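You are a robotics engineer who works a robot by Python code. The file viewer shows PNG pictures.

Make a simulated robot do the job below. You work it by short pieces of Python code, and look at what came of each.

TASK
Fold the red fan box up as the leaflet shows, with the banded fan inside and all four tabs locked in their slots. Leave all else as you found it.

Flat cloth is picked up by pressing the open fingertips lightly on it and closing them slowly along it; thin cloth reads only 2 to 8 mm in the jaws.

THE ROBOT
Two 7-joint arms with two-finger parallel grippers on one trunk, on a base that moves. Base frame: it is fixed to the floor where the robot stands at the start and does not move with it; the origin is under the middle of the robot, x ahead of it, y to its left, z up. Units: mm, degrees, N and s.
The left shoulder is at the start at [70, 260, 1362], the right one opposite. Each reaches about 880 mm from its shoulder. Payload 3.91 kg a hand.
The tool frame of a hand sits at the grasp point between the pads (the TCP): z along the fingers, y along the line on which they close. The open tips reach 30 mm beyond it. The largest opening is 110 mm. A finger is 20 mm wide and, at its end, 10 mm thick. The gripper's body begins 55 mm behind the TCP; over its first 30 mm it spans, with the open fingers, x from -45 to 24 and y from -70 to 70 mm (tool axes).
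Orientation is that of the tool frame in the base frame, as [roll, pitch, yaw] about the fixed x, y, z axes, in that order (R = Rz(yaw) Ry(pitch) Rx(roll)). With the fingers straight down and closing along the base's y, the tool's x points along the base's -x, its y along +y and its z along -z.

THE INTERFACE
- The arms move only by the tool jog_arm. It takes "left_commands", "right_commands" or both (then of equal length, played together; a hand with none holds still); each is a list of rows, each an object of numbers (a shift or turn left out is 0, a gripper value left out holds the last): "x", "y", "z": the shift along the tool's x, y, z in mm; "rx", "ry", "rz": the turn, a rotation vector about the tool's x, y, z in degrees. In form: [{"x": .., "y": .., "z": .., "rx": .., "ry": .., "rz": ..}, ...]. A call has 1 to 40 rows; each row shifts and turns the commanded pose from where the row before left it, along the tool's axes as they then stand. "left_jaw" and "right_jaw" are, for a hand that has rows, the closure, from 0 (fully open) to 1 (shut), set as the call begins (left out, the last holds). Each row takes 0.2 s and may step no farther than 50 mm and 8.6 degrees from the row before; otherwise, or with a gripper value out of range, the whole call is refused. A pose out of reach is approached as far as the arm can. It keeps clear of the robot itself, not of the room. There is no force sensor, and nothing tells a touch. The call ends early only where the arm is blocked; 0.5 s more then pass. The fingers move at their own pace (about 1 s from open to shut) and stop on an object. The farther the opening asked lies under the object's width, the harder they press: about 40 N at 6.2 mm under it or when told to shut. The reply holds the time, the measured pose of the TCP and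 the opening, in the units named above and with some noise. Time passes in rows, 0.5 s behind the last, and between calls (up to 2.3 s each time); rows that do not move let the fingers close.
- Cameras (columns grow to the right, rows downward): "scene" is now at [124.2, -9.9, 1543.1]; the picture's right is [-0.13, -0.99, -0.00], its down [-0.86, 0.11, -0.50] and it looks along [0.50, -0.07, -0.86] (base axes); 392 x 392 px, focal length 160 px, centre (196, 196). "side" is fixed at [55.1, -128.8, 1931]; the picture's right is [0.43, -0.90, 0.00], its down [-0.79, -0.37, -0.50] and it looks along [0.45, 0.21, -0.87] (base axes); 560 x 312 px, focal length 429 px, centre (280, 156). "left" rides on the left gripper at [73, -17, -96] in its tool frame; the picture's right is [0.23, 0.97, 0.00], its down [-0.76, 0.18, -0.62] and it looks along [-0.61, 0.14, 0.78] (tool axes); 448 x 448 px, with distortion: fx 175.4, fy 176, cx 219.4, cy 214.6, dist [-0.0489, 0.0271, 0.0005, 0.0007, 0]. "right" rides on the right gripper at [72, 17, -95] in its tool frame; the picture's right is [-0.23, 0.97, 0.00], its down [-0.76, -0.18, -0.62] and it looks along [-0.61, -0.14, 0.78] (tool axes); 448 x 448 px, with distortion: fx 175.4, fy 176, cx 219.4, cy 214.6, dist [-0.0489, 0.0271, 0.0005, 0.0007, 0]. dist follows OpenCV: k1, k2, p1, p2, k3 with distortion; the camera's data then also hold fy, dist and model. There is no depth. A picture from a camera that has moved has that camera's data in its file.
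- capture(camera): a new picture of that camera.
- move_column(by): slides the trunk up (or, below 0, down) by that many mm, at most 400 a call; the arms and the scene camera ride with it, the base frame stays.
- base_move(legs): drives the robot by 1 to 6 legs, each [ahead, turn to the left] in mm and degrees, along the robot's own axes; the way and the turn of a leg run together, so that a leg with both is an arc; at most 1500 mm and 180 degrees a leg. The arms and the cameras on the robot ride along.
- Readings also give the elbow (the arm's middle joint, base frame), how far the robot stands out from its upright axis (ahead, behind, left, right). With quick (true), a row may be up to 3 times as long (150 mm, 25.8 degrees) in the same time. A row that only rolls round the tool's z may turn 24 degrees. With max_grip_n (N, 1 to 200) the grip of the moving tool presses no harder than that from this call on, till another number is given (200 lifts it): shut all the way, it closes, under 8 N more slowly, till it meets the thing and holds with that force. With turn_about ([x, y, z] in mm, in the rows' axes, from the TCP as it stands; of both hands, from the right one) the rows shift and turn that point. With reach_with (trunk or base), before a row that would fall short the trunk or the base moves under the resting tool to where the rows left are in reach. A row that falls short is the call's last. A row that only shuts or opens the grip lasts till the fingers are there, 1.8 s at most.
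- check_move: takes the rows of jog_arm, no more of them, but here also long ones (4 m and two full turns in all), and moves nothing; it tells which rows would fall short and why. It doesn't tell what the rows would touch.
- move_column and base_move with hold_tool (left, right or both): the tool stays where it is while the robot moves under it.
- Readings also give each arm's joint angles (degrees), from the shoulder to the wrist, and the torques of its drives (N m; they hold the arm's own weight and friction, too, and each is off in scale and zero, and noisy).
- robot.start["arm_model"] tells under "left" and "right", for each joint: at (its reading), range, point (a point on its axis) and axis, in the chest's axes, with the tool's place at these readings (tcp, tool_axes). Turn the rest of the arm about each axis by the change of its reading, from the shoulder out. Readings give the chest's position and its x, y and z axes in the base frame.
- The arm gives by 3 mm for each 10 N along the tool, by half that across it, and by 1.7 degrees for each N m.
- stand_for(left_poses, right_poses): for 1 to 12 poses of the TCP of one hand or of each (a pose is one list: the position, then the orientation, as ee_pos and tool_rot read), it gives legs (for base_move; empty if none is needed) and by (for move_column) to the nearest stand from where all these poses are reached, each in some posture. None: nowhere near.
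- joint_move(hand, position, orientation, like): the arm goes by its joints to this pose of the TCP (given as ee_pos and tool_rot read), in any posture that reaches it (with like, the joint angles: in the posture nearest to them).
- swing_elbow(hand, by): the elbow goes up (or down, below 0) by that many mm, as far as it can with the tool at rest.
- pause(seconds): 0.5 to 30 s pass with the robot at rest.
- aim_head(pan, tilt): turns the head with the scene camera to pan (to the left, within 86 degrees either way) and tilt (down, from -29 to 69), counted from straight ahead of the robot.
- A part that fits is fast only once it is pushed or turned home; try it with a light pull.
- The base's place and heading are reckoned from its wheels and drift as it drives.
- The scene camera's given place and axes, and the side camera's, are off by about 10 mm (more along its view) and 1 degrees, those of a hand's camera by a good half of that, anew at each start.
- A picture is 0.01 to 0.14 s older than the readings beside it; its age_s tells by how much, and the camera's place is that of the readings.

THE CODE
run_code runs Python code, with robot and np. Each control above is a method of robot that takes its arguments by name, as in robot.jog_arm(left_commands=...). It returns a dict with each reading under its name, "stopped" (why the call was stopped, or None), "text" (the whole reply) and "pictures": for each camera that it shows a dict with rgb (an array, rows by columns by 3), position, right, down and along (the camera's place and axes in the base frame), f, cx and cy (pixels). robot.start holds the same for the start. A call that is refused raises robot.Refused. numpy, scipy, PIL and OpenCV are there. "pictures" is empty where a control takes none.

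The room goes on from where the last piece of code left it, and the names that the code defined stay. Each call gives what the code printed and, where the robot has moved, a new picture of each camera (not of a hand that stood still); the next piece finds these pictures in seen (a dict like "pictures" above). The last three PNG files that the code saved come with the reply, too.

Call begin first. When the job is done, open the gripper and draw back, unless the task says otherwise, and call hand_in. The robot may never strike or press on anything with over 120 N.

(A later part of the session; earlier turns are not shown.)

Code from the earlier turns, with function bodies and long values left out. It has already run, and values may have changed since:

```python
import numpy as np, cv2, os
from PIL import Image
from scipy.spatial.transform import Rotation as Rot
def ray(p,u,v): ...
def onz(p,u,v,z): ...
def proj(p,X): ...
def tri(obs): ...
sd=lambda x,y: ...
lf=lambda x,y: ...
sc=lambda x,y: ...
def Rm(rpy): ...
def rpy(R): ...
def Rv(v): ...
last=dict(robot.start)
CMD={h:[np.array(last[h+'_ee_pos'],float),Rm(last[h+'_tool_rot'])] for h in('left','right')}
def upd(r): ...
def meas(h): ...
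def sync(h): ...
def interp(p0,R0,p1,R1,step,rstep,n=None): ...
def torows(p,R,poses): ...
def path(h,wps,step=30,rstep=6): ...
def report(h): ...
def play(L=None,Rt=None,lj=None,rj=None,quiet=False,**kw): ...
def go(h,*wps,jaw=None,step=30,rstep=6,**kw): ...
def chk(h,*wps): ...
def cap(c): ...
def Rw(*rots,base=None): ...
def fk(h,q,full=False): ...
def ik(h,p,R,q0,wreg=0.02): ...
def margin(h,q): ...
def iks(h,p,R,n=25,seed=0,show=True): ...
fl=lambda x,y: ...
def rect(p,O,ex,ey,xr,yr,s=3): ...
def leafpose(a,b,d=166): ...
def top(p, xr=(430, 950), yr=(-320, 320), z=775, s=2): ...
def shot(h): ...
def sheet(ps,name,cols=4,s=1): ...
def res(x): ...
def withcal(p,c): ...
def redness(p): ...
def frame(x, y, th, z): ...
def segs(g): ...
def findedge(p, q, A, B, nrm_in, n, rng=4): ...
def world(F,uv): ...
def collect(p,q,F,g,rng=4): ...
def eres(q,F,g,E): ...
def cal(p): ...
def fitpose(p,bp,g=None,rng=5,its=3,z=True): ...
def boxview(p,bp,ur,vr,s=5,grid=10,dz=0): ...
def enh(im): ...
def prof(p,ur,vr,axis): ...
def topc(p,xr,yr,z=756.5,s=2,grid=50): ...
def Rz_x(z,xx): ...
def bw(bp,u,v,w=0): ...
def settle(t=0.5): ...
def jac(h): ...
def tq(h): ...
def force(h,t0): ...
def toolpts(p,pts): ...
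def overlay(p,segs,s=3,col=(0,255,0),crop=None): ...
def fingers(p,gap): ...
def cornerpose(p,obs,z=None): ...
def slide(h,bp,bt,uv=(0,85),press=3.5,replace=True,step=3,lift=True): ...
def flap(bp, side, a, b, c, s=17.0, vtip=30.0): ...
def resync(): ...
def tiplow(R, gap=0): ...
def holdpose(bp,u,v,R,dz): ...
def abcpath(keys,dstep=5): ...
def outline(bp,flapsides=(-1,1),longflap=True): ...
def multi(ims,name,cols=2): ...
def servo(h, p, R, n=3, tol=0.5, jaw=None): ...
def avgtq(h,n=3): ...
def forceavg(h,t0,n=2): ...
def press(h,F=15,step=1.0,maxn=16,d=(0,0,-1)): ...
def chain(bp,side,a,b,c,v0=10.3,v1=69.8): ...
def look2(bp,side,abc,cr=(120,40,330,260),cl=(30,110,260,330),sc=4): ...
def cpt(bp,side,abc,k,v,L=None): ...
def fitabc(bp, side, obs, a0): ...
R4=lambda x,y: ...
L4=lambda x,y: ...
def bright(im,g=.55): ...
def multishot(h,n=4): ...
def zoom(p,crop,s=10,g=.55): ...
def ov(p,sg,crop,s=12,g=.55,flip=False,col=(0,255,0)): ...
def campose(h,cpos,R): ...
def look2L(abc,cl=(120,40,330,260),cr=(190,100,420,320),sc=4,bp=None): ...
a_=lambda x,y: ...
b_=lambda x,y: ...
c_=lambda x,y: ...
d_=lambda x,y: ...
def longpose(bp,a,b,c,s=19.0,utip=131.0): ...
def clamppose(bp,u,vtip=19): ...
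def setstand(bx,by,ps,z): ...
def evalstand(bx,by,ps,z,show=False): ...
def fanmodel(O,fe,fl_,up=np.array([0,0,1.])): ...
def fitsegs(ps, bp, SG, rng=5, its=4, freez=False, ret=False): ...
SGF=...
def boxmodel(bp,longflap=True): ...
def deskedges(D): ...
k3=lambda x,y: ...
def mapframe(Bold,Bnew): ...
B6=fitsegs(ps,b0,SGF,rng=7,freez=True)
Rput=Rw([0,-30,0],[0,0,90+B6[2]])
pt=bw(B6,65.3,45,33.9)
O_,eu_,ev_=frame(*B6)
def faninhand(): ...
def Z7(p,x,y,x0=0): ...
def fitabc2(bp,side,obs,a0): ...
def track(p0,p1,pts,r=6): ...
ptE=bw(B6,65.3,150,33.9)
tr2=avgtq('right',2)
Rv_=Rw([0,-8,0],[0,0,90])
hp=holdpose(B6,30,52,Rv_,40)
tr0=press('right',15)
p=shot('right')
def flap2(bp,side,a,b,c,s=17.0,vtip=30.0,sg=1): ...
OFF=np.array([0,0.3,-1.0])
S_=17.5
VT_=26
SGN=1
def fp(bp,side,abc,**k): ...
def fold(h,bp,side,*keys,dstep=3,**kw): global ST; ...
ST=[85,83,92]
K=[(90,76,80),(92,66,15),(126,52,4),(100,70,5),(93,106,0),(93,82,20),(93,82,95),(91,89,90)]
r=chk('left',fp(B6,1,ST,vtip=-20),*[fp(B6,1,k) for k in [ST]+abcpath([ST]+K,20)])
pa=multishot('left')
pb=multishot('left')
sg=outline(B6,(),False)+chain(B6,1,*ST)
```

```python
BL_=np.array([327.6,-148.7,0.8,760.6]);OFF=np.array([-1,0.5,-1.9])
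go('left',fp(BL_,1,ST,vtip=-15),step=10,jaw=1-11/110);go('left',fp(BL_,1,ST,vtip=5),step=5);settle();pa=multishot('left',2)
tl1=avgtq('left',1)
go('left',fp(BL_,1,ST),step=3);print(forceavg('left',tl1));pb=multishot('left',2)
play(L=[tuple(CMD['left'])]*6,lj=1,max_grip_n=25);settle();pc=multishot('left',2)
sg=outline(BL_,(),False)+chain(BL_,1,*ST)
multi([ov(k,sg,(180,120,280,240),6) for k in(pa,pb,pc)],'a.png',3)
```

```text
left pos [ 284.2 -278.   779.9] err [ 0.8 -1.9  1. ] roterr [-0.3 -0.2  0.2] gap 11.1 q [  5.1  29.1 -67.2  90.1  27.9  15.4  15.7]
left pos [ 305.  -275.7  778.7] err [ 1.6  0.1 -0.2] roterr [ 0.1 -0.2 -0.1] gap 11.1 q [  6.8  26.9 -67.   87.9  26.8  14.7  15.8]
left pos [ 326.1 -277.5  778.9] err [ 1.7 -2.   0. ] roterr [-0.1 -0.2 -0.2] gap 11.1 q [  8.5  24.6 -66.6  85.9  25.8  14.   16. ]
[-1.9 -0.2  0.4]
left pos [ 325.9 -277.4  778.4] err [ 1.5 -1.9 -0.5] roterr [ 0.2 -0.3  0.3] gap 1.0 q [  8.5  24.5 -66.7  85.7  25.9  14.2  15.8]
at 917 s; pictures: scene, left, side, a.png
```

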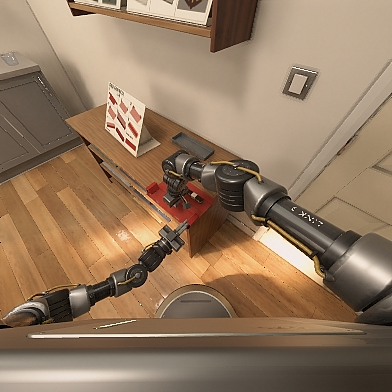

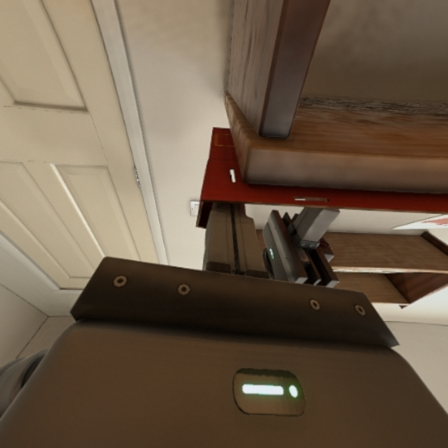

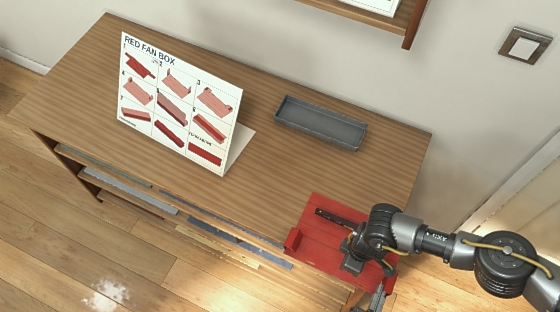

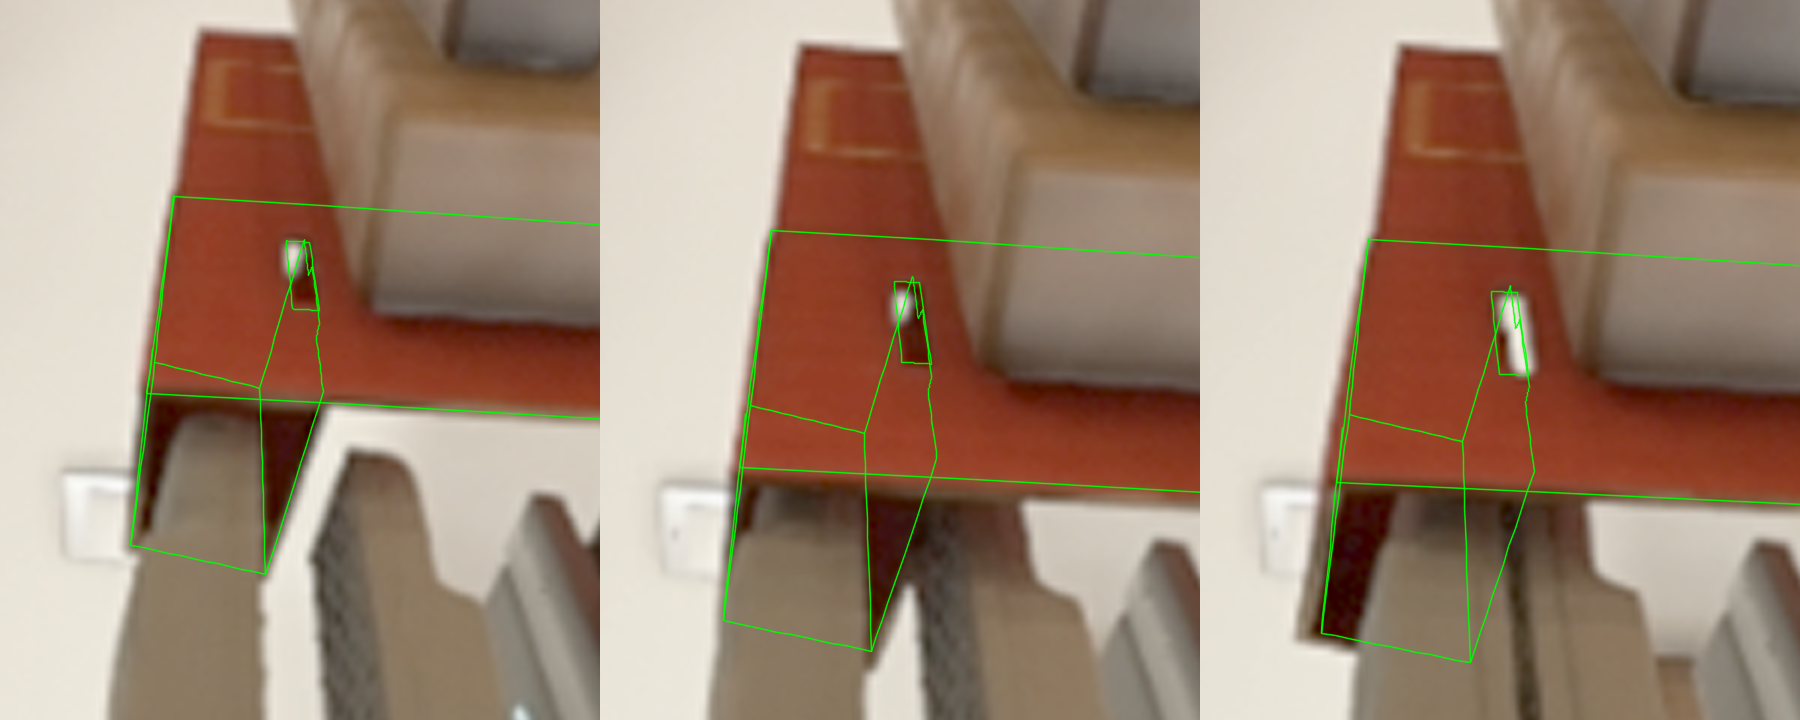

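```python
S_=18.6;OFF=np.array([-1.0,1.7,-0.7])
fold('left',BL_,1,(88,76,80),(92,66,15))
pa=multishot('left',2);ia=ov(pa,outline(BL_,(),False)+chain(BL_,1,*ST),(150,130,290,270),6)
fold('left',BL_,1,(126,52,4));print(forceavg('right',tr0,1))
pb=multishot('left',2);ib=ov(pb,outline(BL_,(),False)+chain(BL_,1,*ST),(150,130,290,270),6)
multi([ia,ib],'a.png')
```

```text
[92, 66, 15] dev [0.1 0.8 0.5] [-0.2 -0.2 -0.1] gap 1.0 q [ 19.4  29.9 -83.9  89.4  39.2   7.2 -61.9]
[126, 52, 4] dev [-0.9  1.3  0.5] [ 0.  -0.2 -0.2] gap 1.0 q [ 19.2  29.5 -82.1  84.   37.9  11.4 -50. ]
[-0.6 -2.1 16.3]
at 928 s; pictures: scene, left, side, a.png
```

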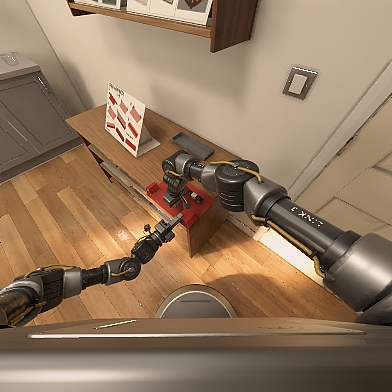

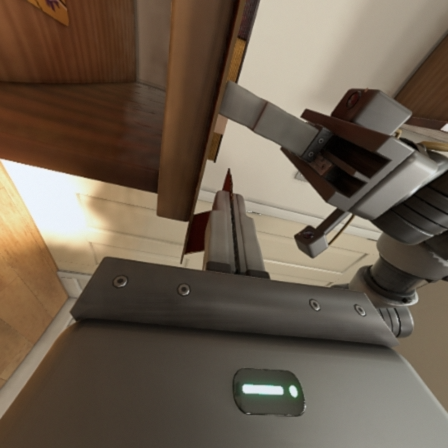

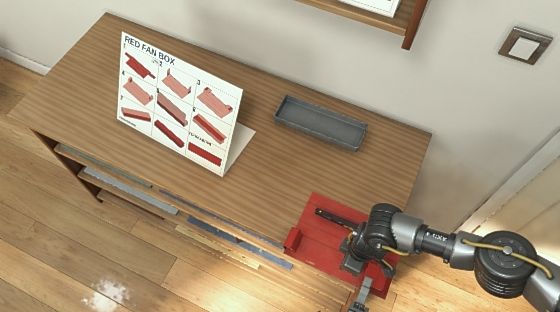

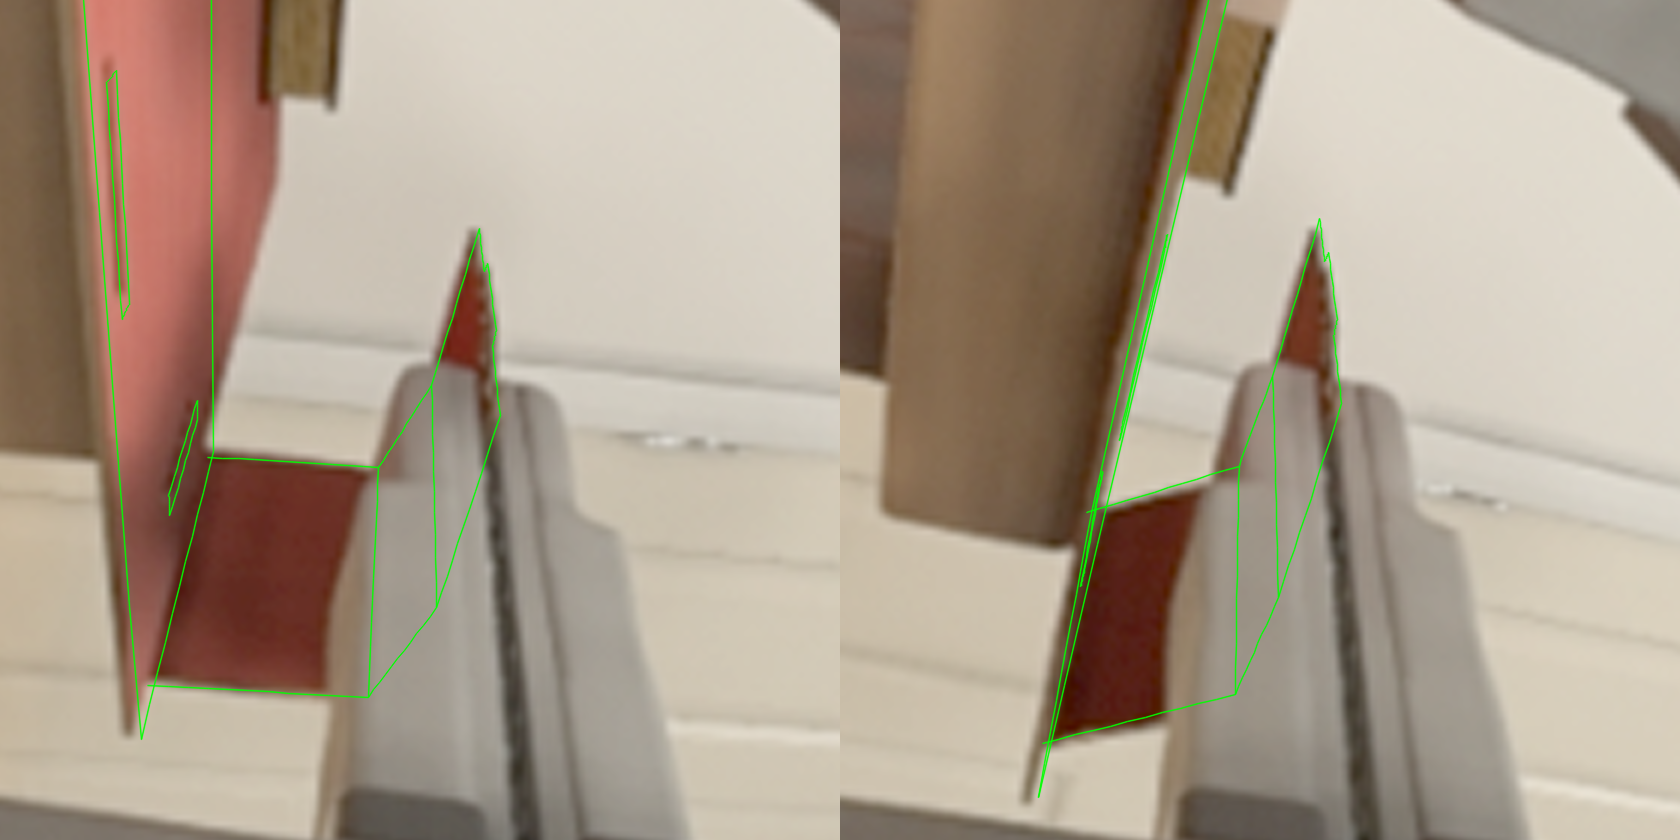

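```python
fold('left',BL_,1,(100,62,15))
play(L=[tuple(CMD['left'])]*5,lj=1-30/110)
go('left',CMD['left'][0]-42*ev_,step=5);settle(1)
def viewprofile(bp,side,u=130,w=25,v=-140):
    # left camera looks along the hinges; fingers stay in front of the box
    R=flap2(bp,1,90,0,0,sg=-1)[1]
    return campose('left',bw(bp,side*u,v,w),R)
wv=viewprofile(BL_,1);r=chk('left',wv);go('left',wv,step=10);settle();pa=multishot('left')
Image.fromarray(ov(pa,outline(BL_,(),False)+chain(BL_,1,*ST),(170,20,310,150),8)).save('a.png')
```

```text
[100, 62, 15] dev [-1.3  0.5  0.6] [-0.1 -0.1 -0.1] gap 1.0 q [ 19.5  30.  -83.5  88.4  38.8   8.1 -57.1]
left pos [ 323.7 -251.9  801.1] err [-0.3 -1.4  1. ] roterr [ 0.  -0.2 -0.1] gap 30.0 q [ 19.5  30.  -83.5  88.2  38.9   8.2 -57.1]
left pos [ 282.6 -250.9  800.5] err [0.6 0.2 0.4] roterr [ 0.  -0.2 -0.1] gap 30.0 q [ 16.2  34.5 -84.1  92.6  40.9  10.  -58.5]
every row is in reach
left pos [ 286.5 -262.8  861.3] err [ 1.3 -0.5  2.7] roterr [-0.1 -0.3  0.3] gap 30.0 q [  9.6  36.4 -70.3 107.1  29.6   2.3  25.3]
at 939 s; pictures: scene, left, side, a.png
```

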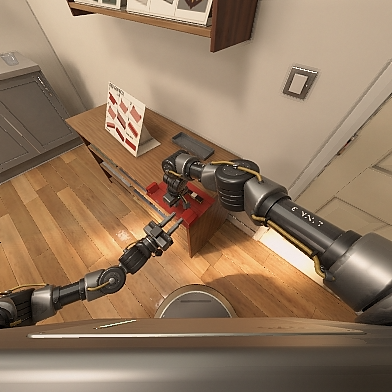

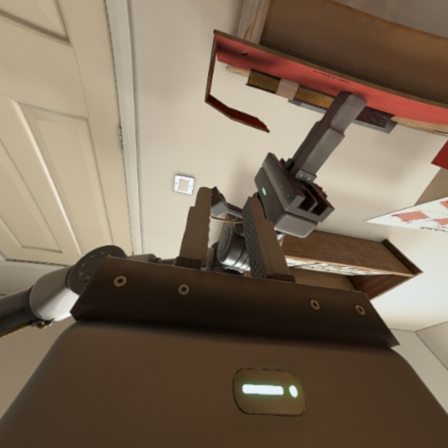

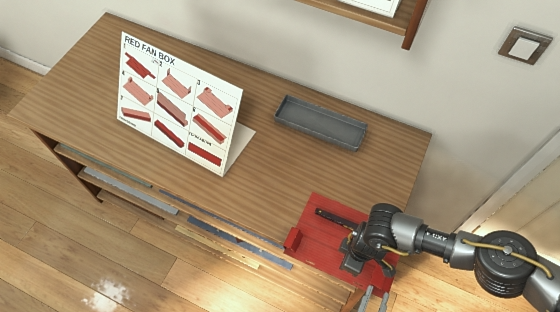

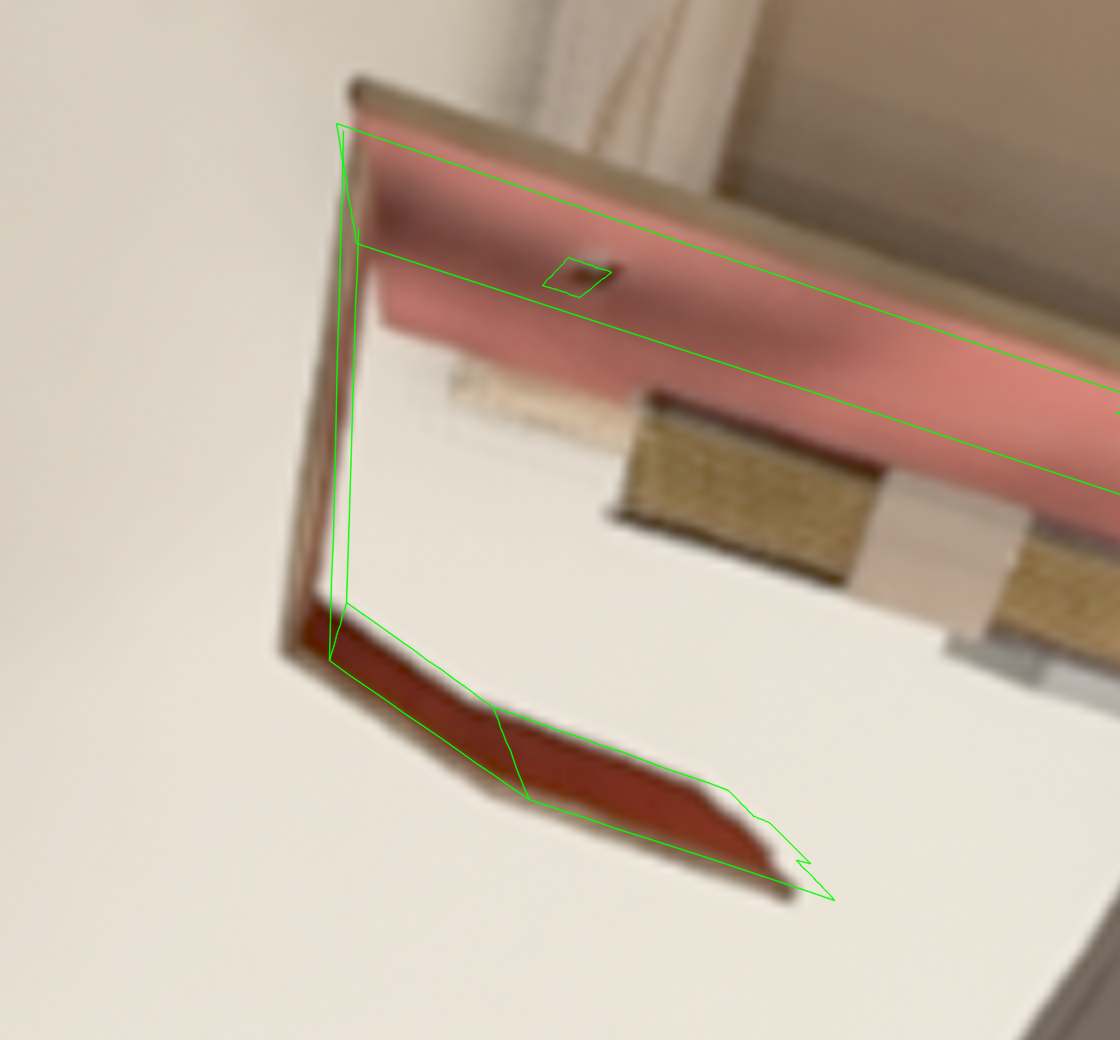

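```python
def prof_u(p,bp,ur,wr=(-10,70),v=10.3,s=10):
    O,eu,ev=frame(*bp);q=dict(cal(p));q['rgb']=bright(p['rgb'],.7)
    im=rect(q,O+v*ev,eu,np.array([0,0,1.]),ur,wr,s).copy()
    for u in range(int(np.ceil(ur[0]/10))*10,int(ur[1]),10):
        X=int((u-ur[0])*s);cv2.line(im,(X,0),(X,10),(0,0,255),1);cv2.putText(im,str(u),(X+2,22),0,.45,(0,0,255),1)
    for w in range(int(np.ceil(wr[0]/10))*10,int(wr[1]),10):
        Y=int((wr[1]-w)*s);cv2.line(im,(0,Y),(10,Y),(0,0,255),1);cv2.putText(im,str(w),(12,Y+4),0,.45,(0,0,255),1)
    return im
Image.fromarray(prof_u(pa,BL_,(70,170),(-10,60))).save('a.png')
X8=lambda x,y:(pa,170+x/8-.44,20+y/8-.44)
y=fitabc2(BL_,1,[(*X8(355,115),0,10.3),(*X8(290,650),1,10.3),(*X8(498,790),2,10.3),(*X8(795,895),3,12),(*X8(700,792),3,68)],[95,65,15])
```

```text
[92.8 68.8 13.7 -0.3  0.7 -0.8] 0.6
at 939 s; pictures: a.png
```

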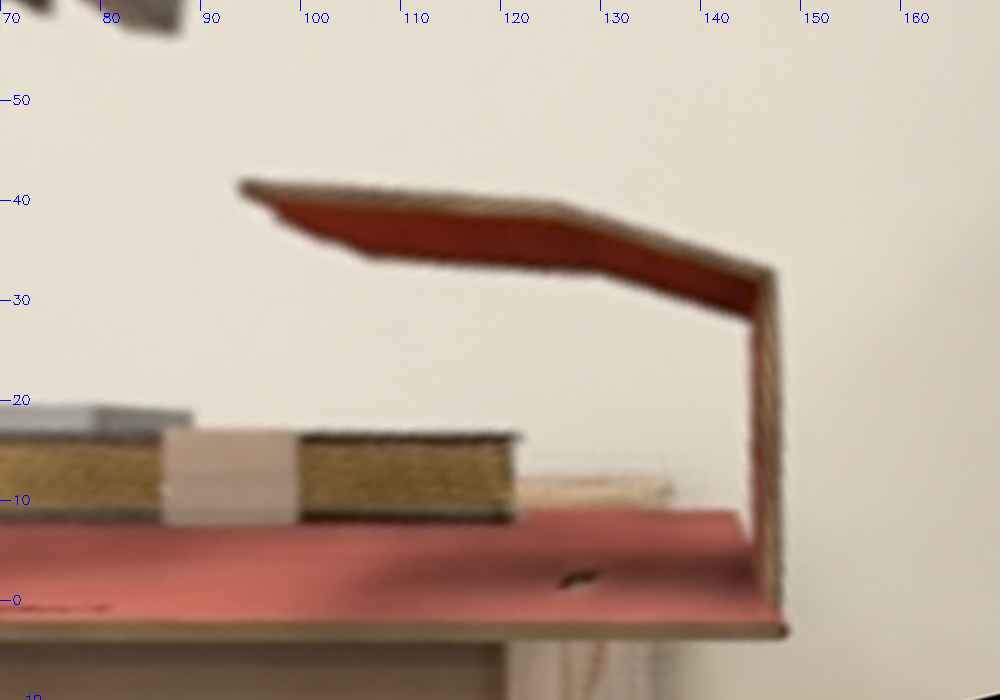

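```python
ST=[92.5,68.8,13.7];S_=15.0;VT_=21.5;OFF=np.array([-0.8,1.0,-0.9])
go('left',fp(BL_,1,ST,vtip=-18),step=10,jaw=1-16/110);go('left',fp(BL_,1,ST),step=5);settle();pa=multishot('left',2)
play(L=[tuple(CMD['left'])]*6,lj=1,max_grip_n=25);settle();pb=multishot('left',2)
CRx=(160,130,280,270);g_=lambda k:ov(k,outline(BL_,(),False)+chain(BL_,1,*ST),CRx,5)
ims=[g_(pa),g_(pb)]
fold('left',BL_,1,(120,50,5),(137,42,1));print(forceavg('right',tr0,1));ims.append(g_(multishot('left',2)))
fold('left',BL_,1,(105,65,3),(93,107,0));print(forceavg('right',tr0,1));ims.append(g_(multishot('left',2)))
multi(ims,'a.png',2)
```

```text
left pos [ 281.3 -261.4  802.7] err [ 0.9 -1.4  1.7] roterr [ 0.3 -0.5 -0.2] gap 16.1 q [ 16.1  34.1 -85.3  93.1  42.1   9.7 -61.6]
left pos [ 319.  -259.9  802.6] err [-0.9 -0.5  1.6] roterr [ 0.1 -0.4 -0.3] gap 16.1 q [ 18.6  29.8 -84.   89.1  39.6   8.2 -60.4]
left pos [ 319.5 -260.9  802.3] err [-0.4 -1.5  1.3] roterr [ 0.5  0.  -0.2] gap 0.9 q [ 18.7  30.1 -84.1  89.6  39.5   7.5 -60.9]
[137, 42, 1] dev [-0.2 -0.7  1.6] [ 0.2 -0.1 -0.2] gap 0.9 q [ 18.5  29.8 -81.5  83.8  37.6  12.2 -52.3]
[ 0.7 -1.2 16.2]
[93, 107, 0] dev [-0.4  0.2  0.6] [ 0.4 -0.2 -0. ] gap 0.9 q [ 15.3  27.9 -78.7  85.   35.9  12.1 -36.7]
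[ 0.8 -1.7 16.4]
at 959 s; pictures: scene, left, side, a.png
```

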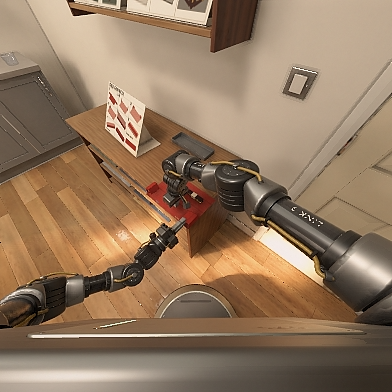

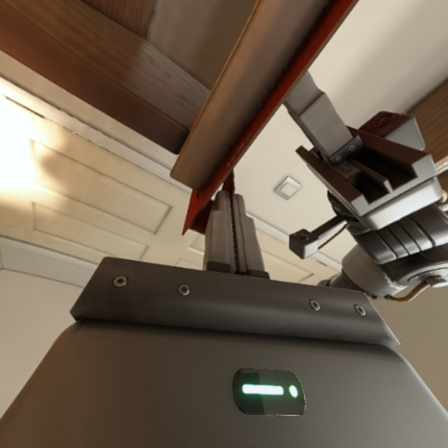

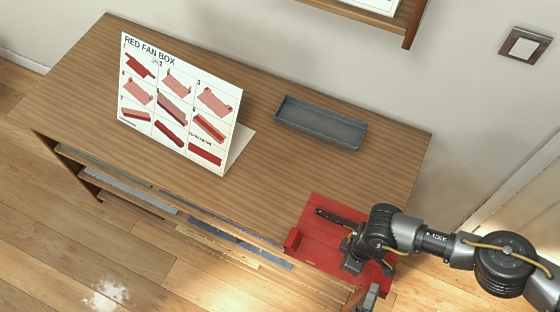

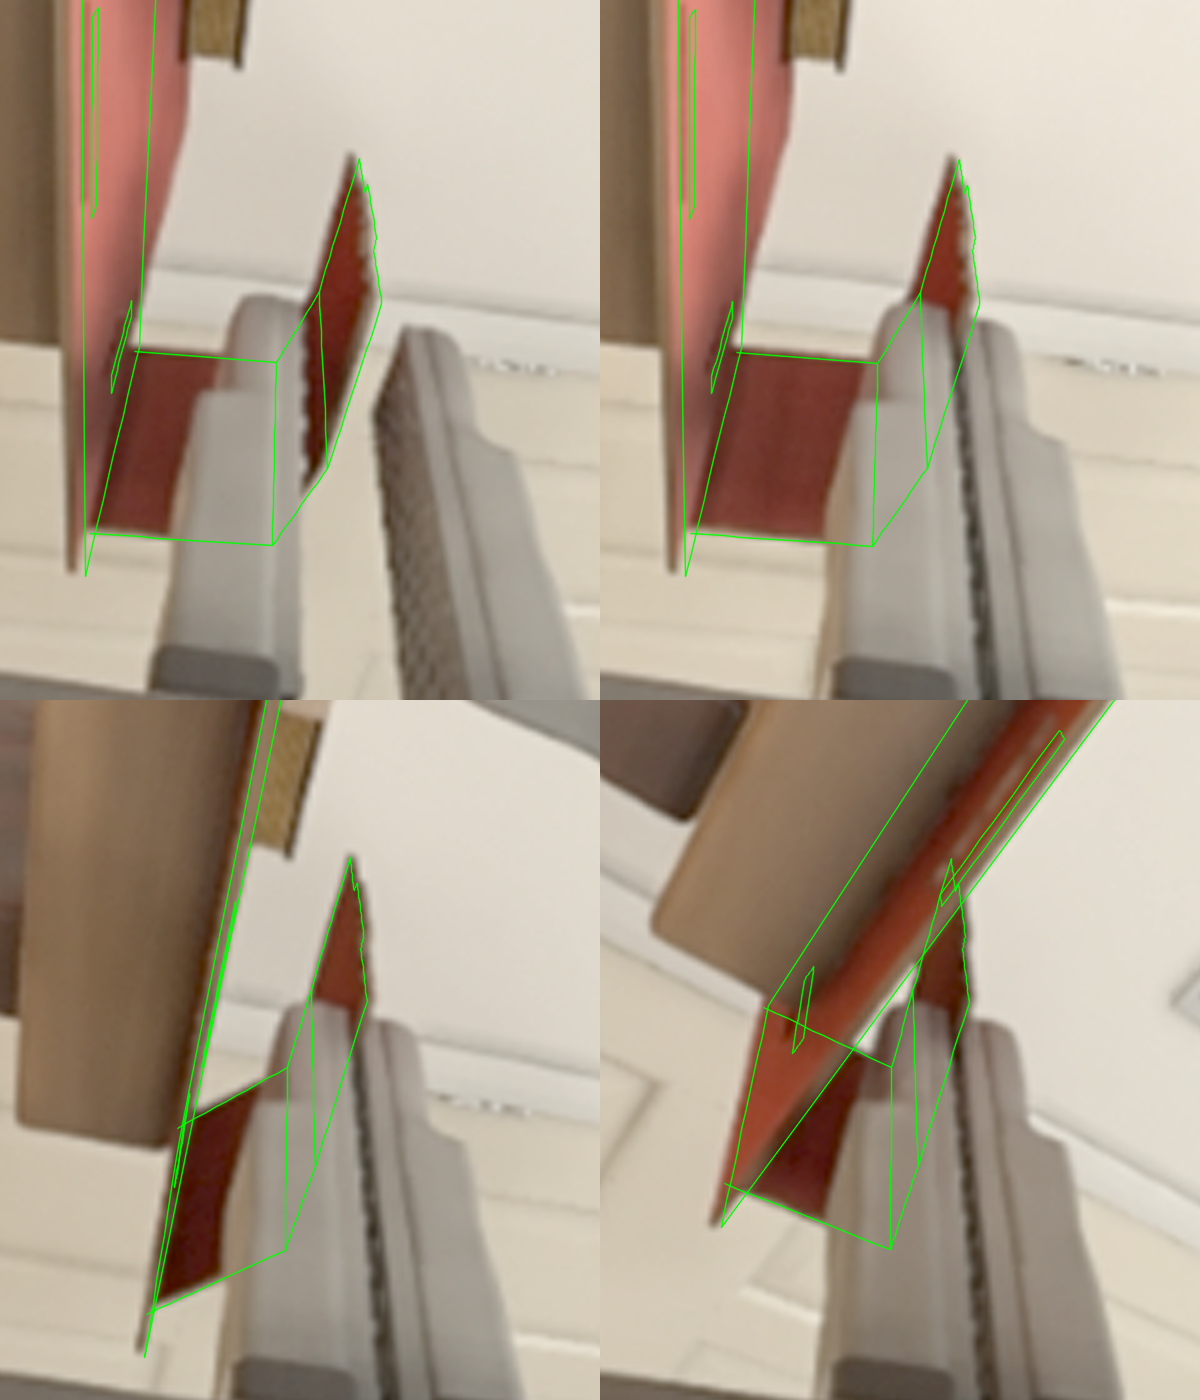

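```python
pl=shot('left');pr=shot('right');ps=cap('scene');pd=cap('side')
multi([cv2.resize(bright(pl['rgb'],.7),None,fx=2,fy=2),cv2.resize(bright(pr['rgb'],.7),None,fx=2,fy=2),cv2.resize(ps['rgb'],None,fx=2,fy=2),cv2.resize(pd['rgb'],None,fx=1.6,fy=1.6)],'a.png',2)
report('left');report('right')
```

```text
left pos [ 320.3 -261.   781.6] err [ 0.4 -0.8  1.6] roterr [ 0.4 -0.2 -0. ] gap 0.9 q [ 15.3  27.9 -78.7  85.   35.9  12.1 -36.7]
right pos [ 379.5 -169.1  792.8] err [-0.9  1.8  7.5] roterr [ 0.2 -0.2  0.1] gap 0.1 q [  69.4  -20.4 -102.2   31.   -62.9   -6.5   93.9]
at 959 s; pictures: a.png
```

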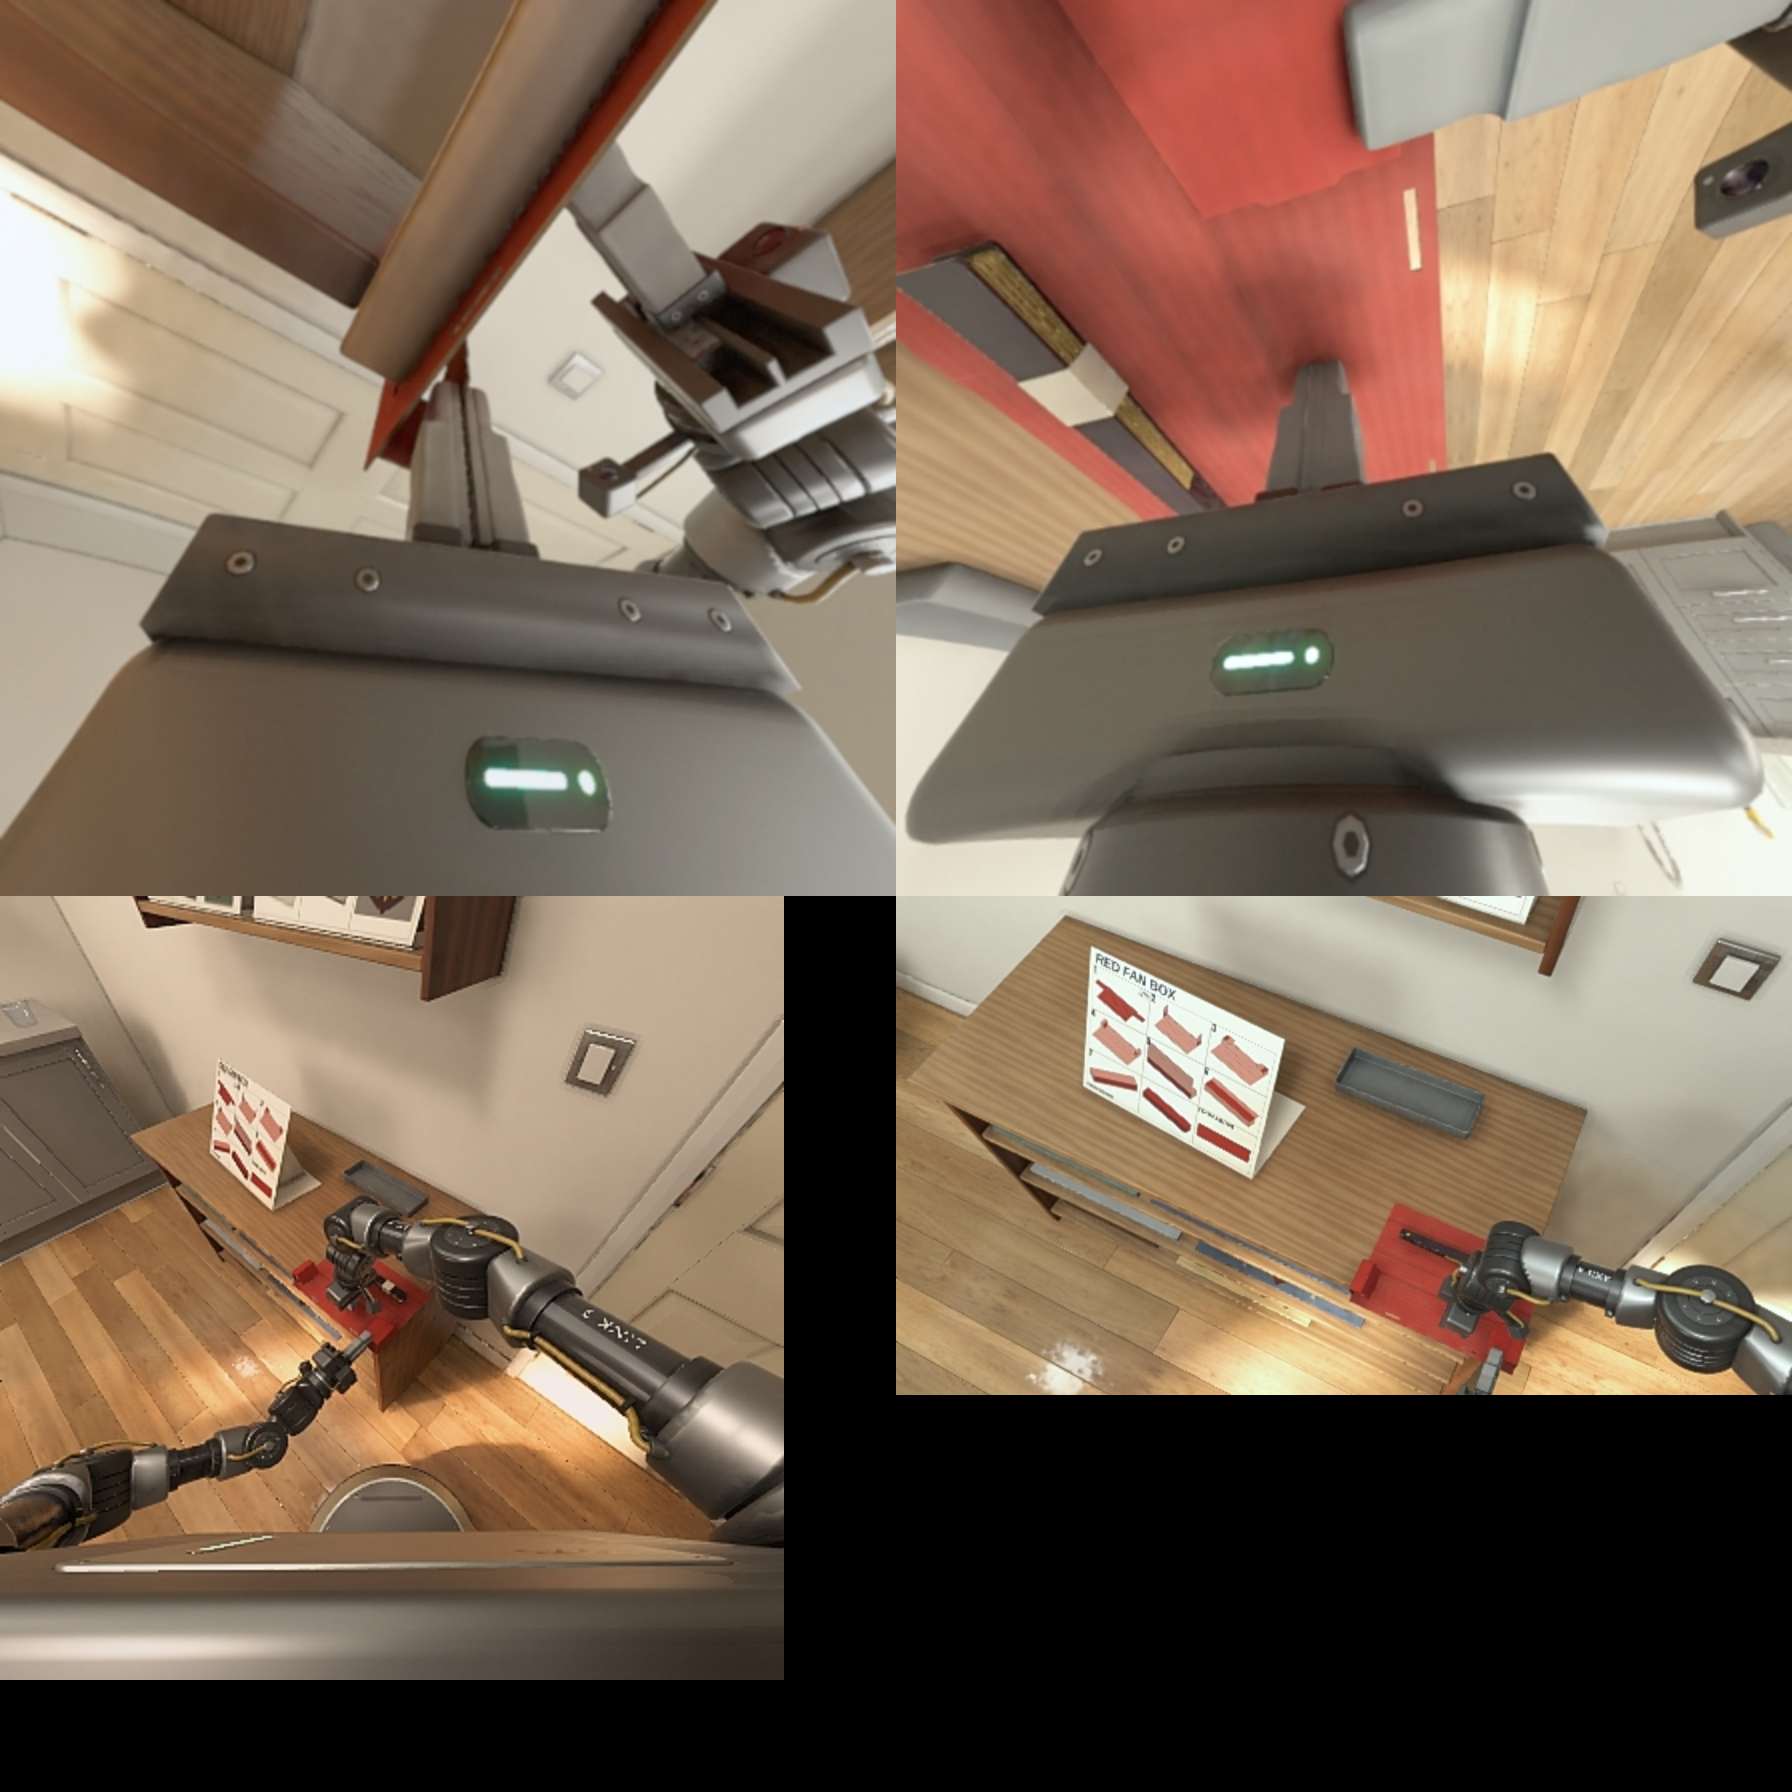

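```python
fold('left',BL_,1,(100,78,12))
go('left',CMD['left'][0],jaw=1-24/110)
settle(1.0)
pl=shot('left');pr=shot('right')
multi([cv2.resize(bright(pl['rgb'],.7),None,fx=2,fy=2),cv2.resize(bright(pr['rgb'],.7),None,fx=2,fy=2)],'a.png',2)
print(CMD['left'], viewprofile(BL_,1))
```

```text
[100, 78, 12] dev [-1.1  2.3  0.1] [ 0.3  0.1 -0. ] gap 0.9 q [ 16.9  29.4 -80.4  87.   36.7  10.2 -45.7]
left pos [ 319.6 -252.7  791. ] err [-0.2  1.3  0.7] roterr [0.3 0.  0. ] gap 24.0 q [ 16.9  29.3 -80.4  86.8  36.8  10.4 -45.7]
[array([ 319.8, -254. ,  790.3]), array([[-0. , -0. ,  1. ],
       [ 1. ,  0.2,  0. ],
       [-0.2,  1. ,  0. ]])] (array([ 285.2, -262.3,  858.6]), array([[-0., -0.,  1.],
       [ 0.,  1.,  0.],
       [-1.,  0.,  0.]]))
at 963 s; pictures: scene, left, side, a.png
```

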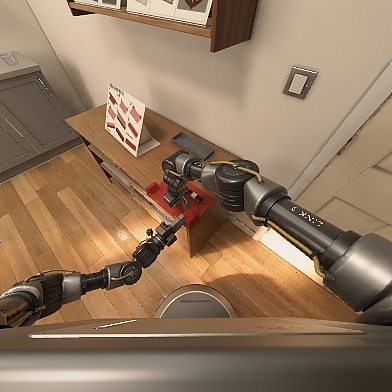

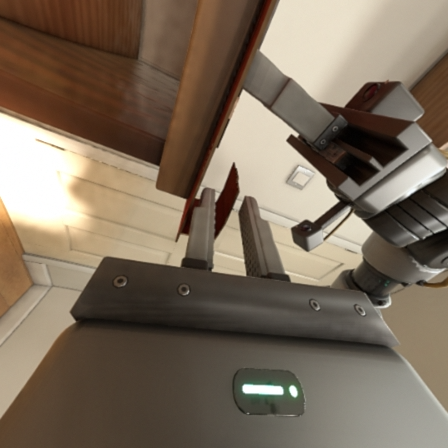

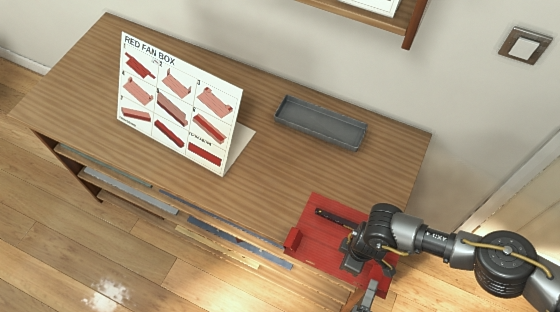

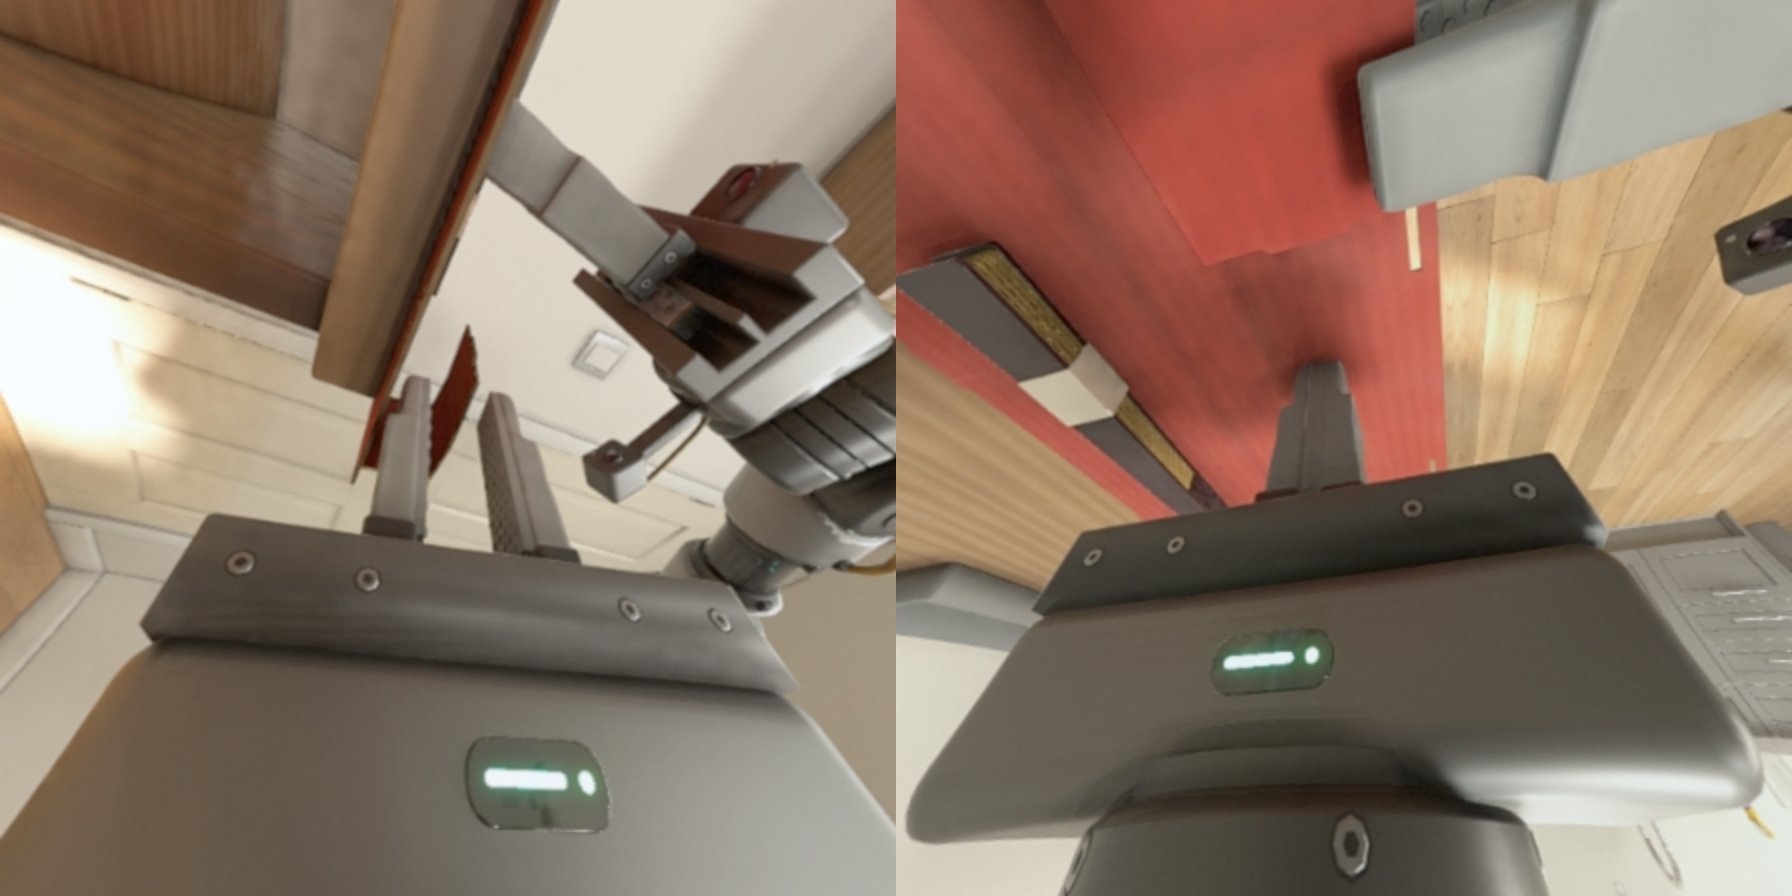

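```python
O_,eu_,ev_=frame(*BL_)
p0,R0=CMD['left']
go('left',p0-45*ev_,step=12)
pv,Rvw=viewprofile(BL_,1)
go('left',(pv-[20,0,0],Rvw),(pv,Rvw),rstep=8)
settle(1)
pl=multishot('left',3)
im=prof_u(pl,BL_,(80,170))
multi([cv2.resize(bright(pl['rgb'],.7),None,fx=2,fy=2),im],'a.png',2)
```

```text
left pos [ 273.9 -254.5  790.7] err [-0.9  0.2  0.4] roterr [0.3 0.  0. ] gap 24.0 q [ 14.   34.3 -82.3  91.4  40.   11.9 -46.6]
left pos [ 286.  -262.4  858.4] err [ 0.8 -0.1 -0.2] roterr [ 0.3 -0.1  0. ] gap 24.0 q [  9.   36.1 -69.3 106.7  28.6   2.7  24.8]
at 968 s; pictures: scene, left, side, a.png
```

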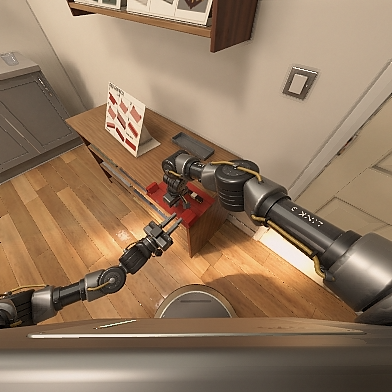

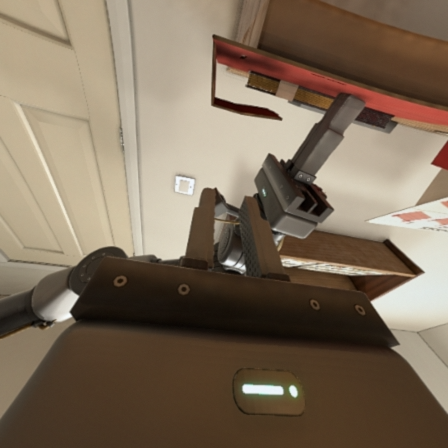

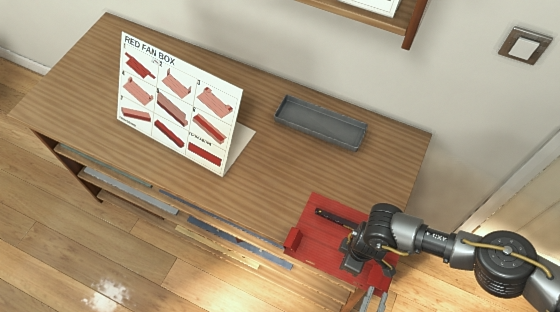

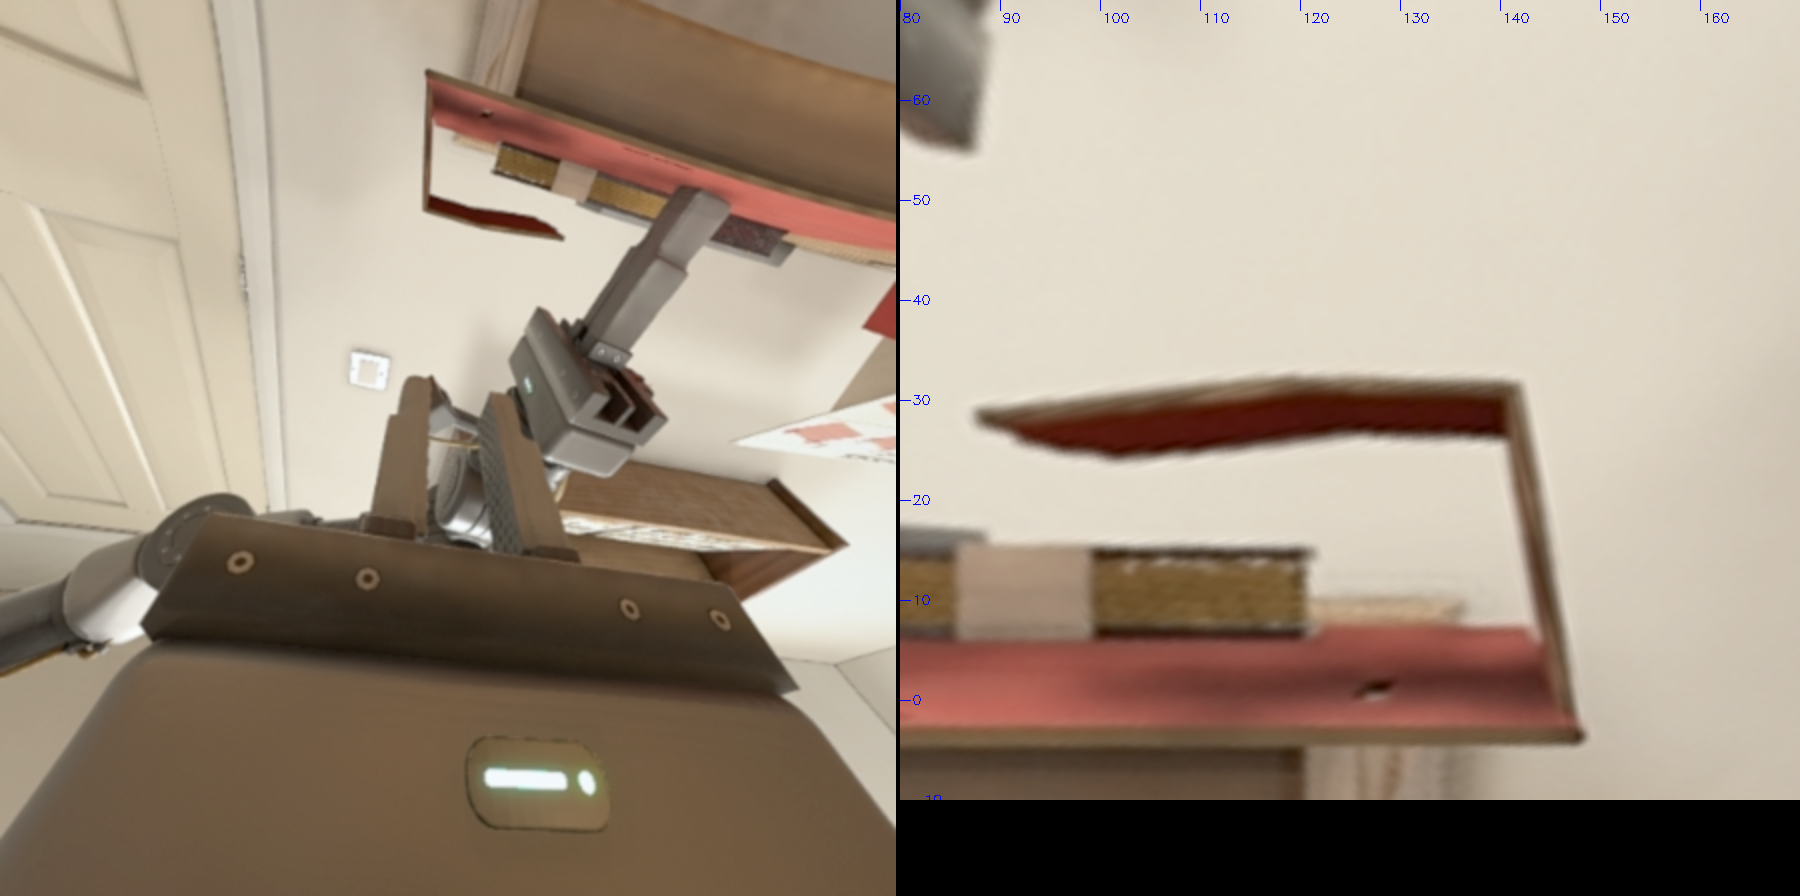

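```python
S_=17.5;VT_=25;ST=[100,78,8]
p1,R1=fp(BL_,1,ST)
go('left',(pv-[20,0,0],Rvw),(p1-45*ev_,R1),rstep=8,jaw=1-16/110)
go('left',p1-20*ev_,step=12)
settle();pl=shot('left');pr=shot('right')
multi([ov(pl,chain(BL_,1,*ST),(130,100,330,300),4),ov(pr,chain(B6,1,*ST),(100,0,400,200),3)],'a.png',2)
```

```text
left pos [ 277.6 -252.6  791.9] err [-0.7 -0.6  0.8] roterr [ 0.4 -0.3  0.1] gap 16.0 q [ 13.7  33.7 -81.   90.8  39.3  12.3 -50.8]
left pos [ 303.  -252.4  792.3] err [-0.2 -0.8  1.2] roterr [ 0.3 -0.3  0.1] gap 16.0 q [ 16.3  31.2 -82.   88.3  39.2  10.9 -49.4]
at 973 s; pictures: scene, left, side, a.png
```

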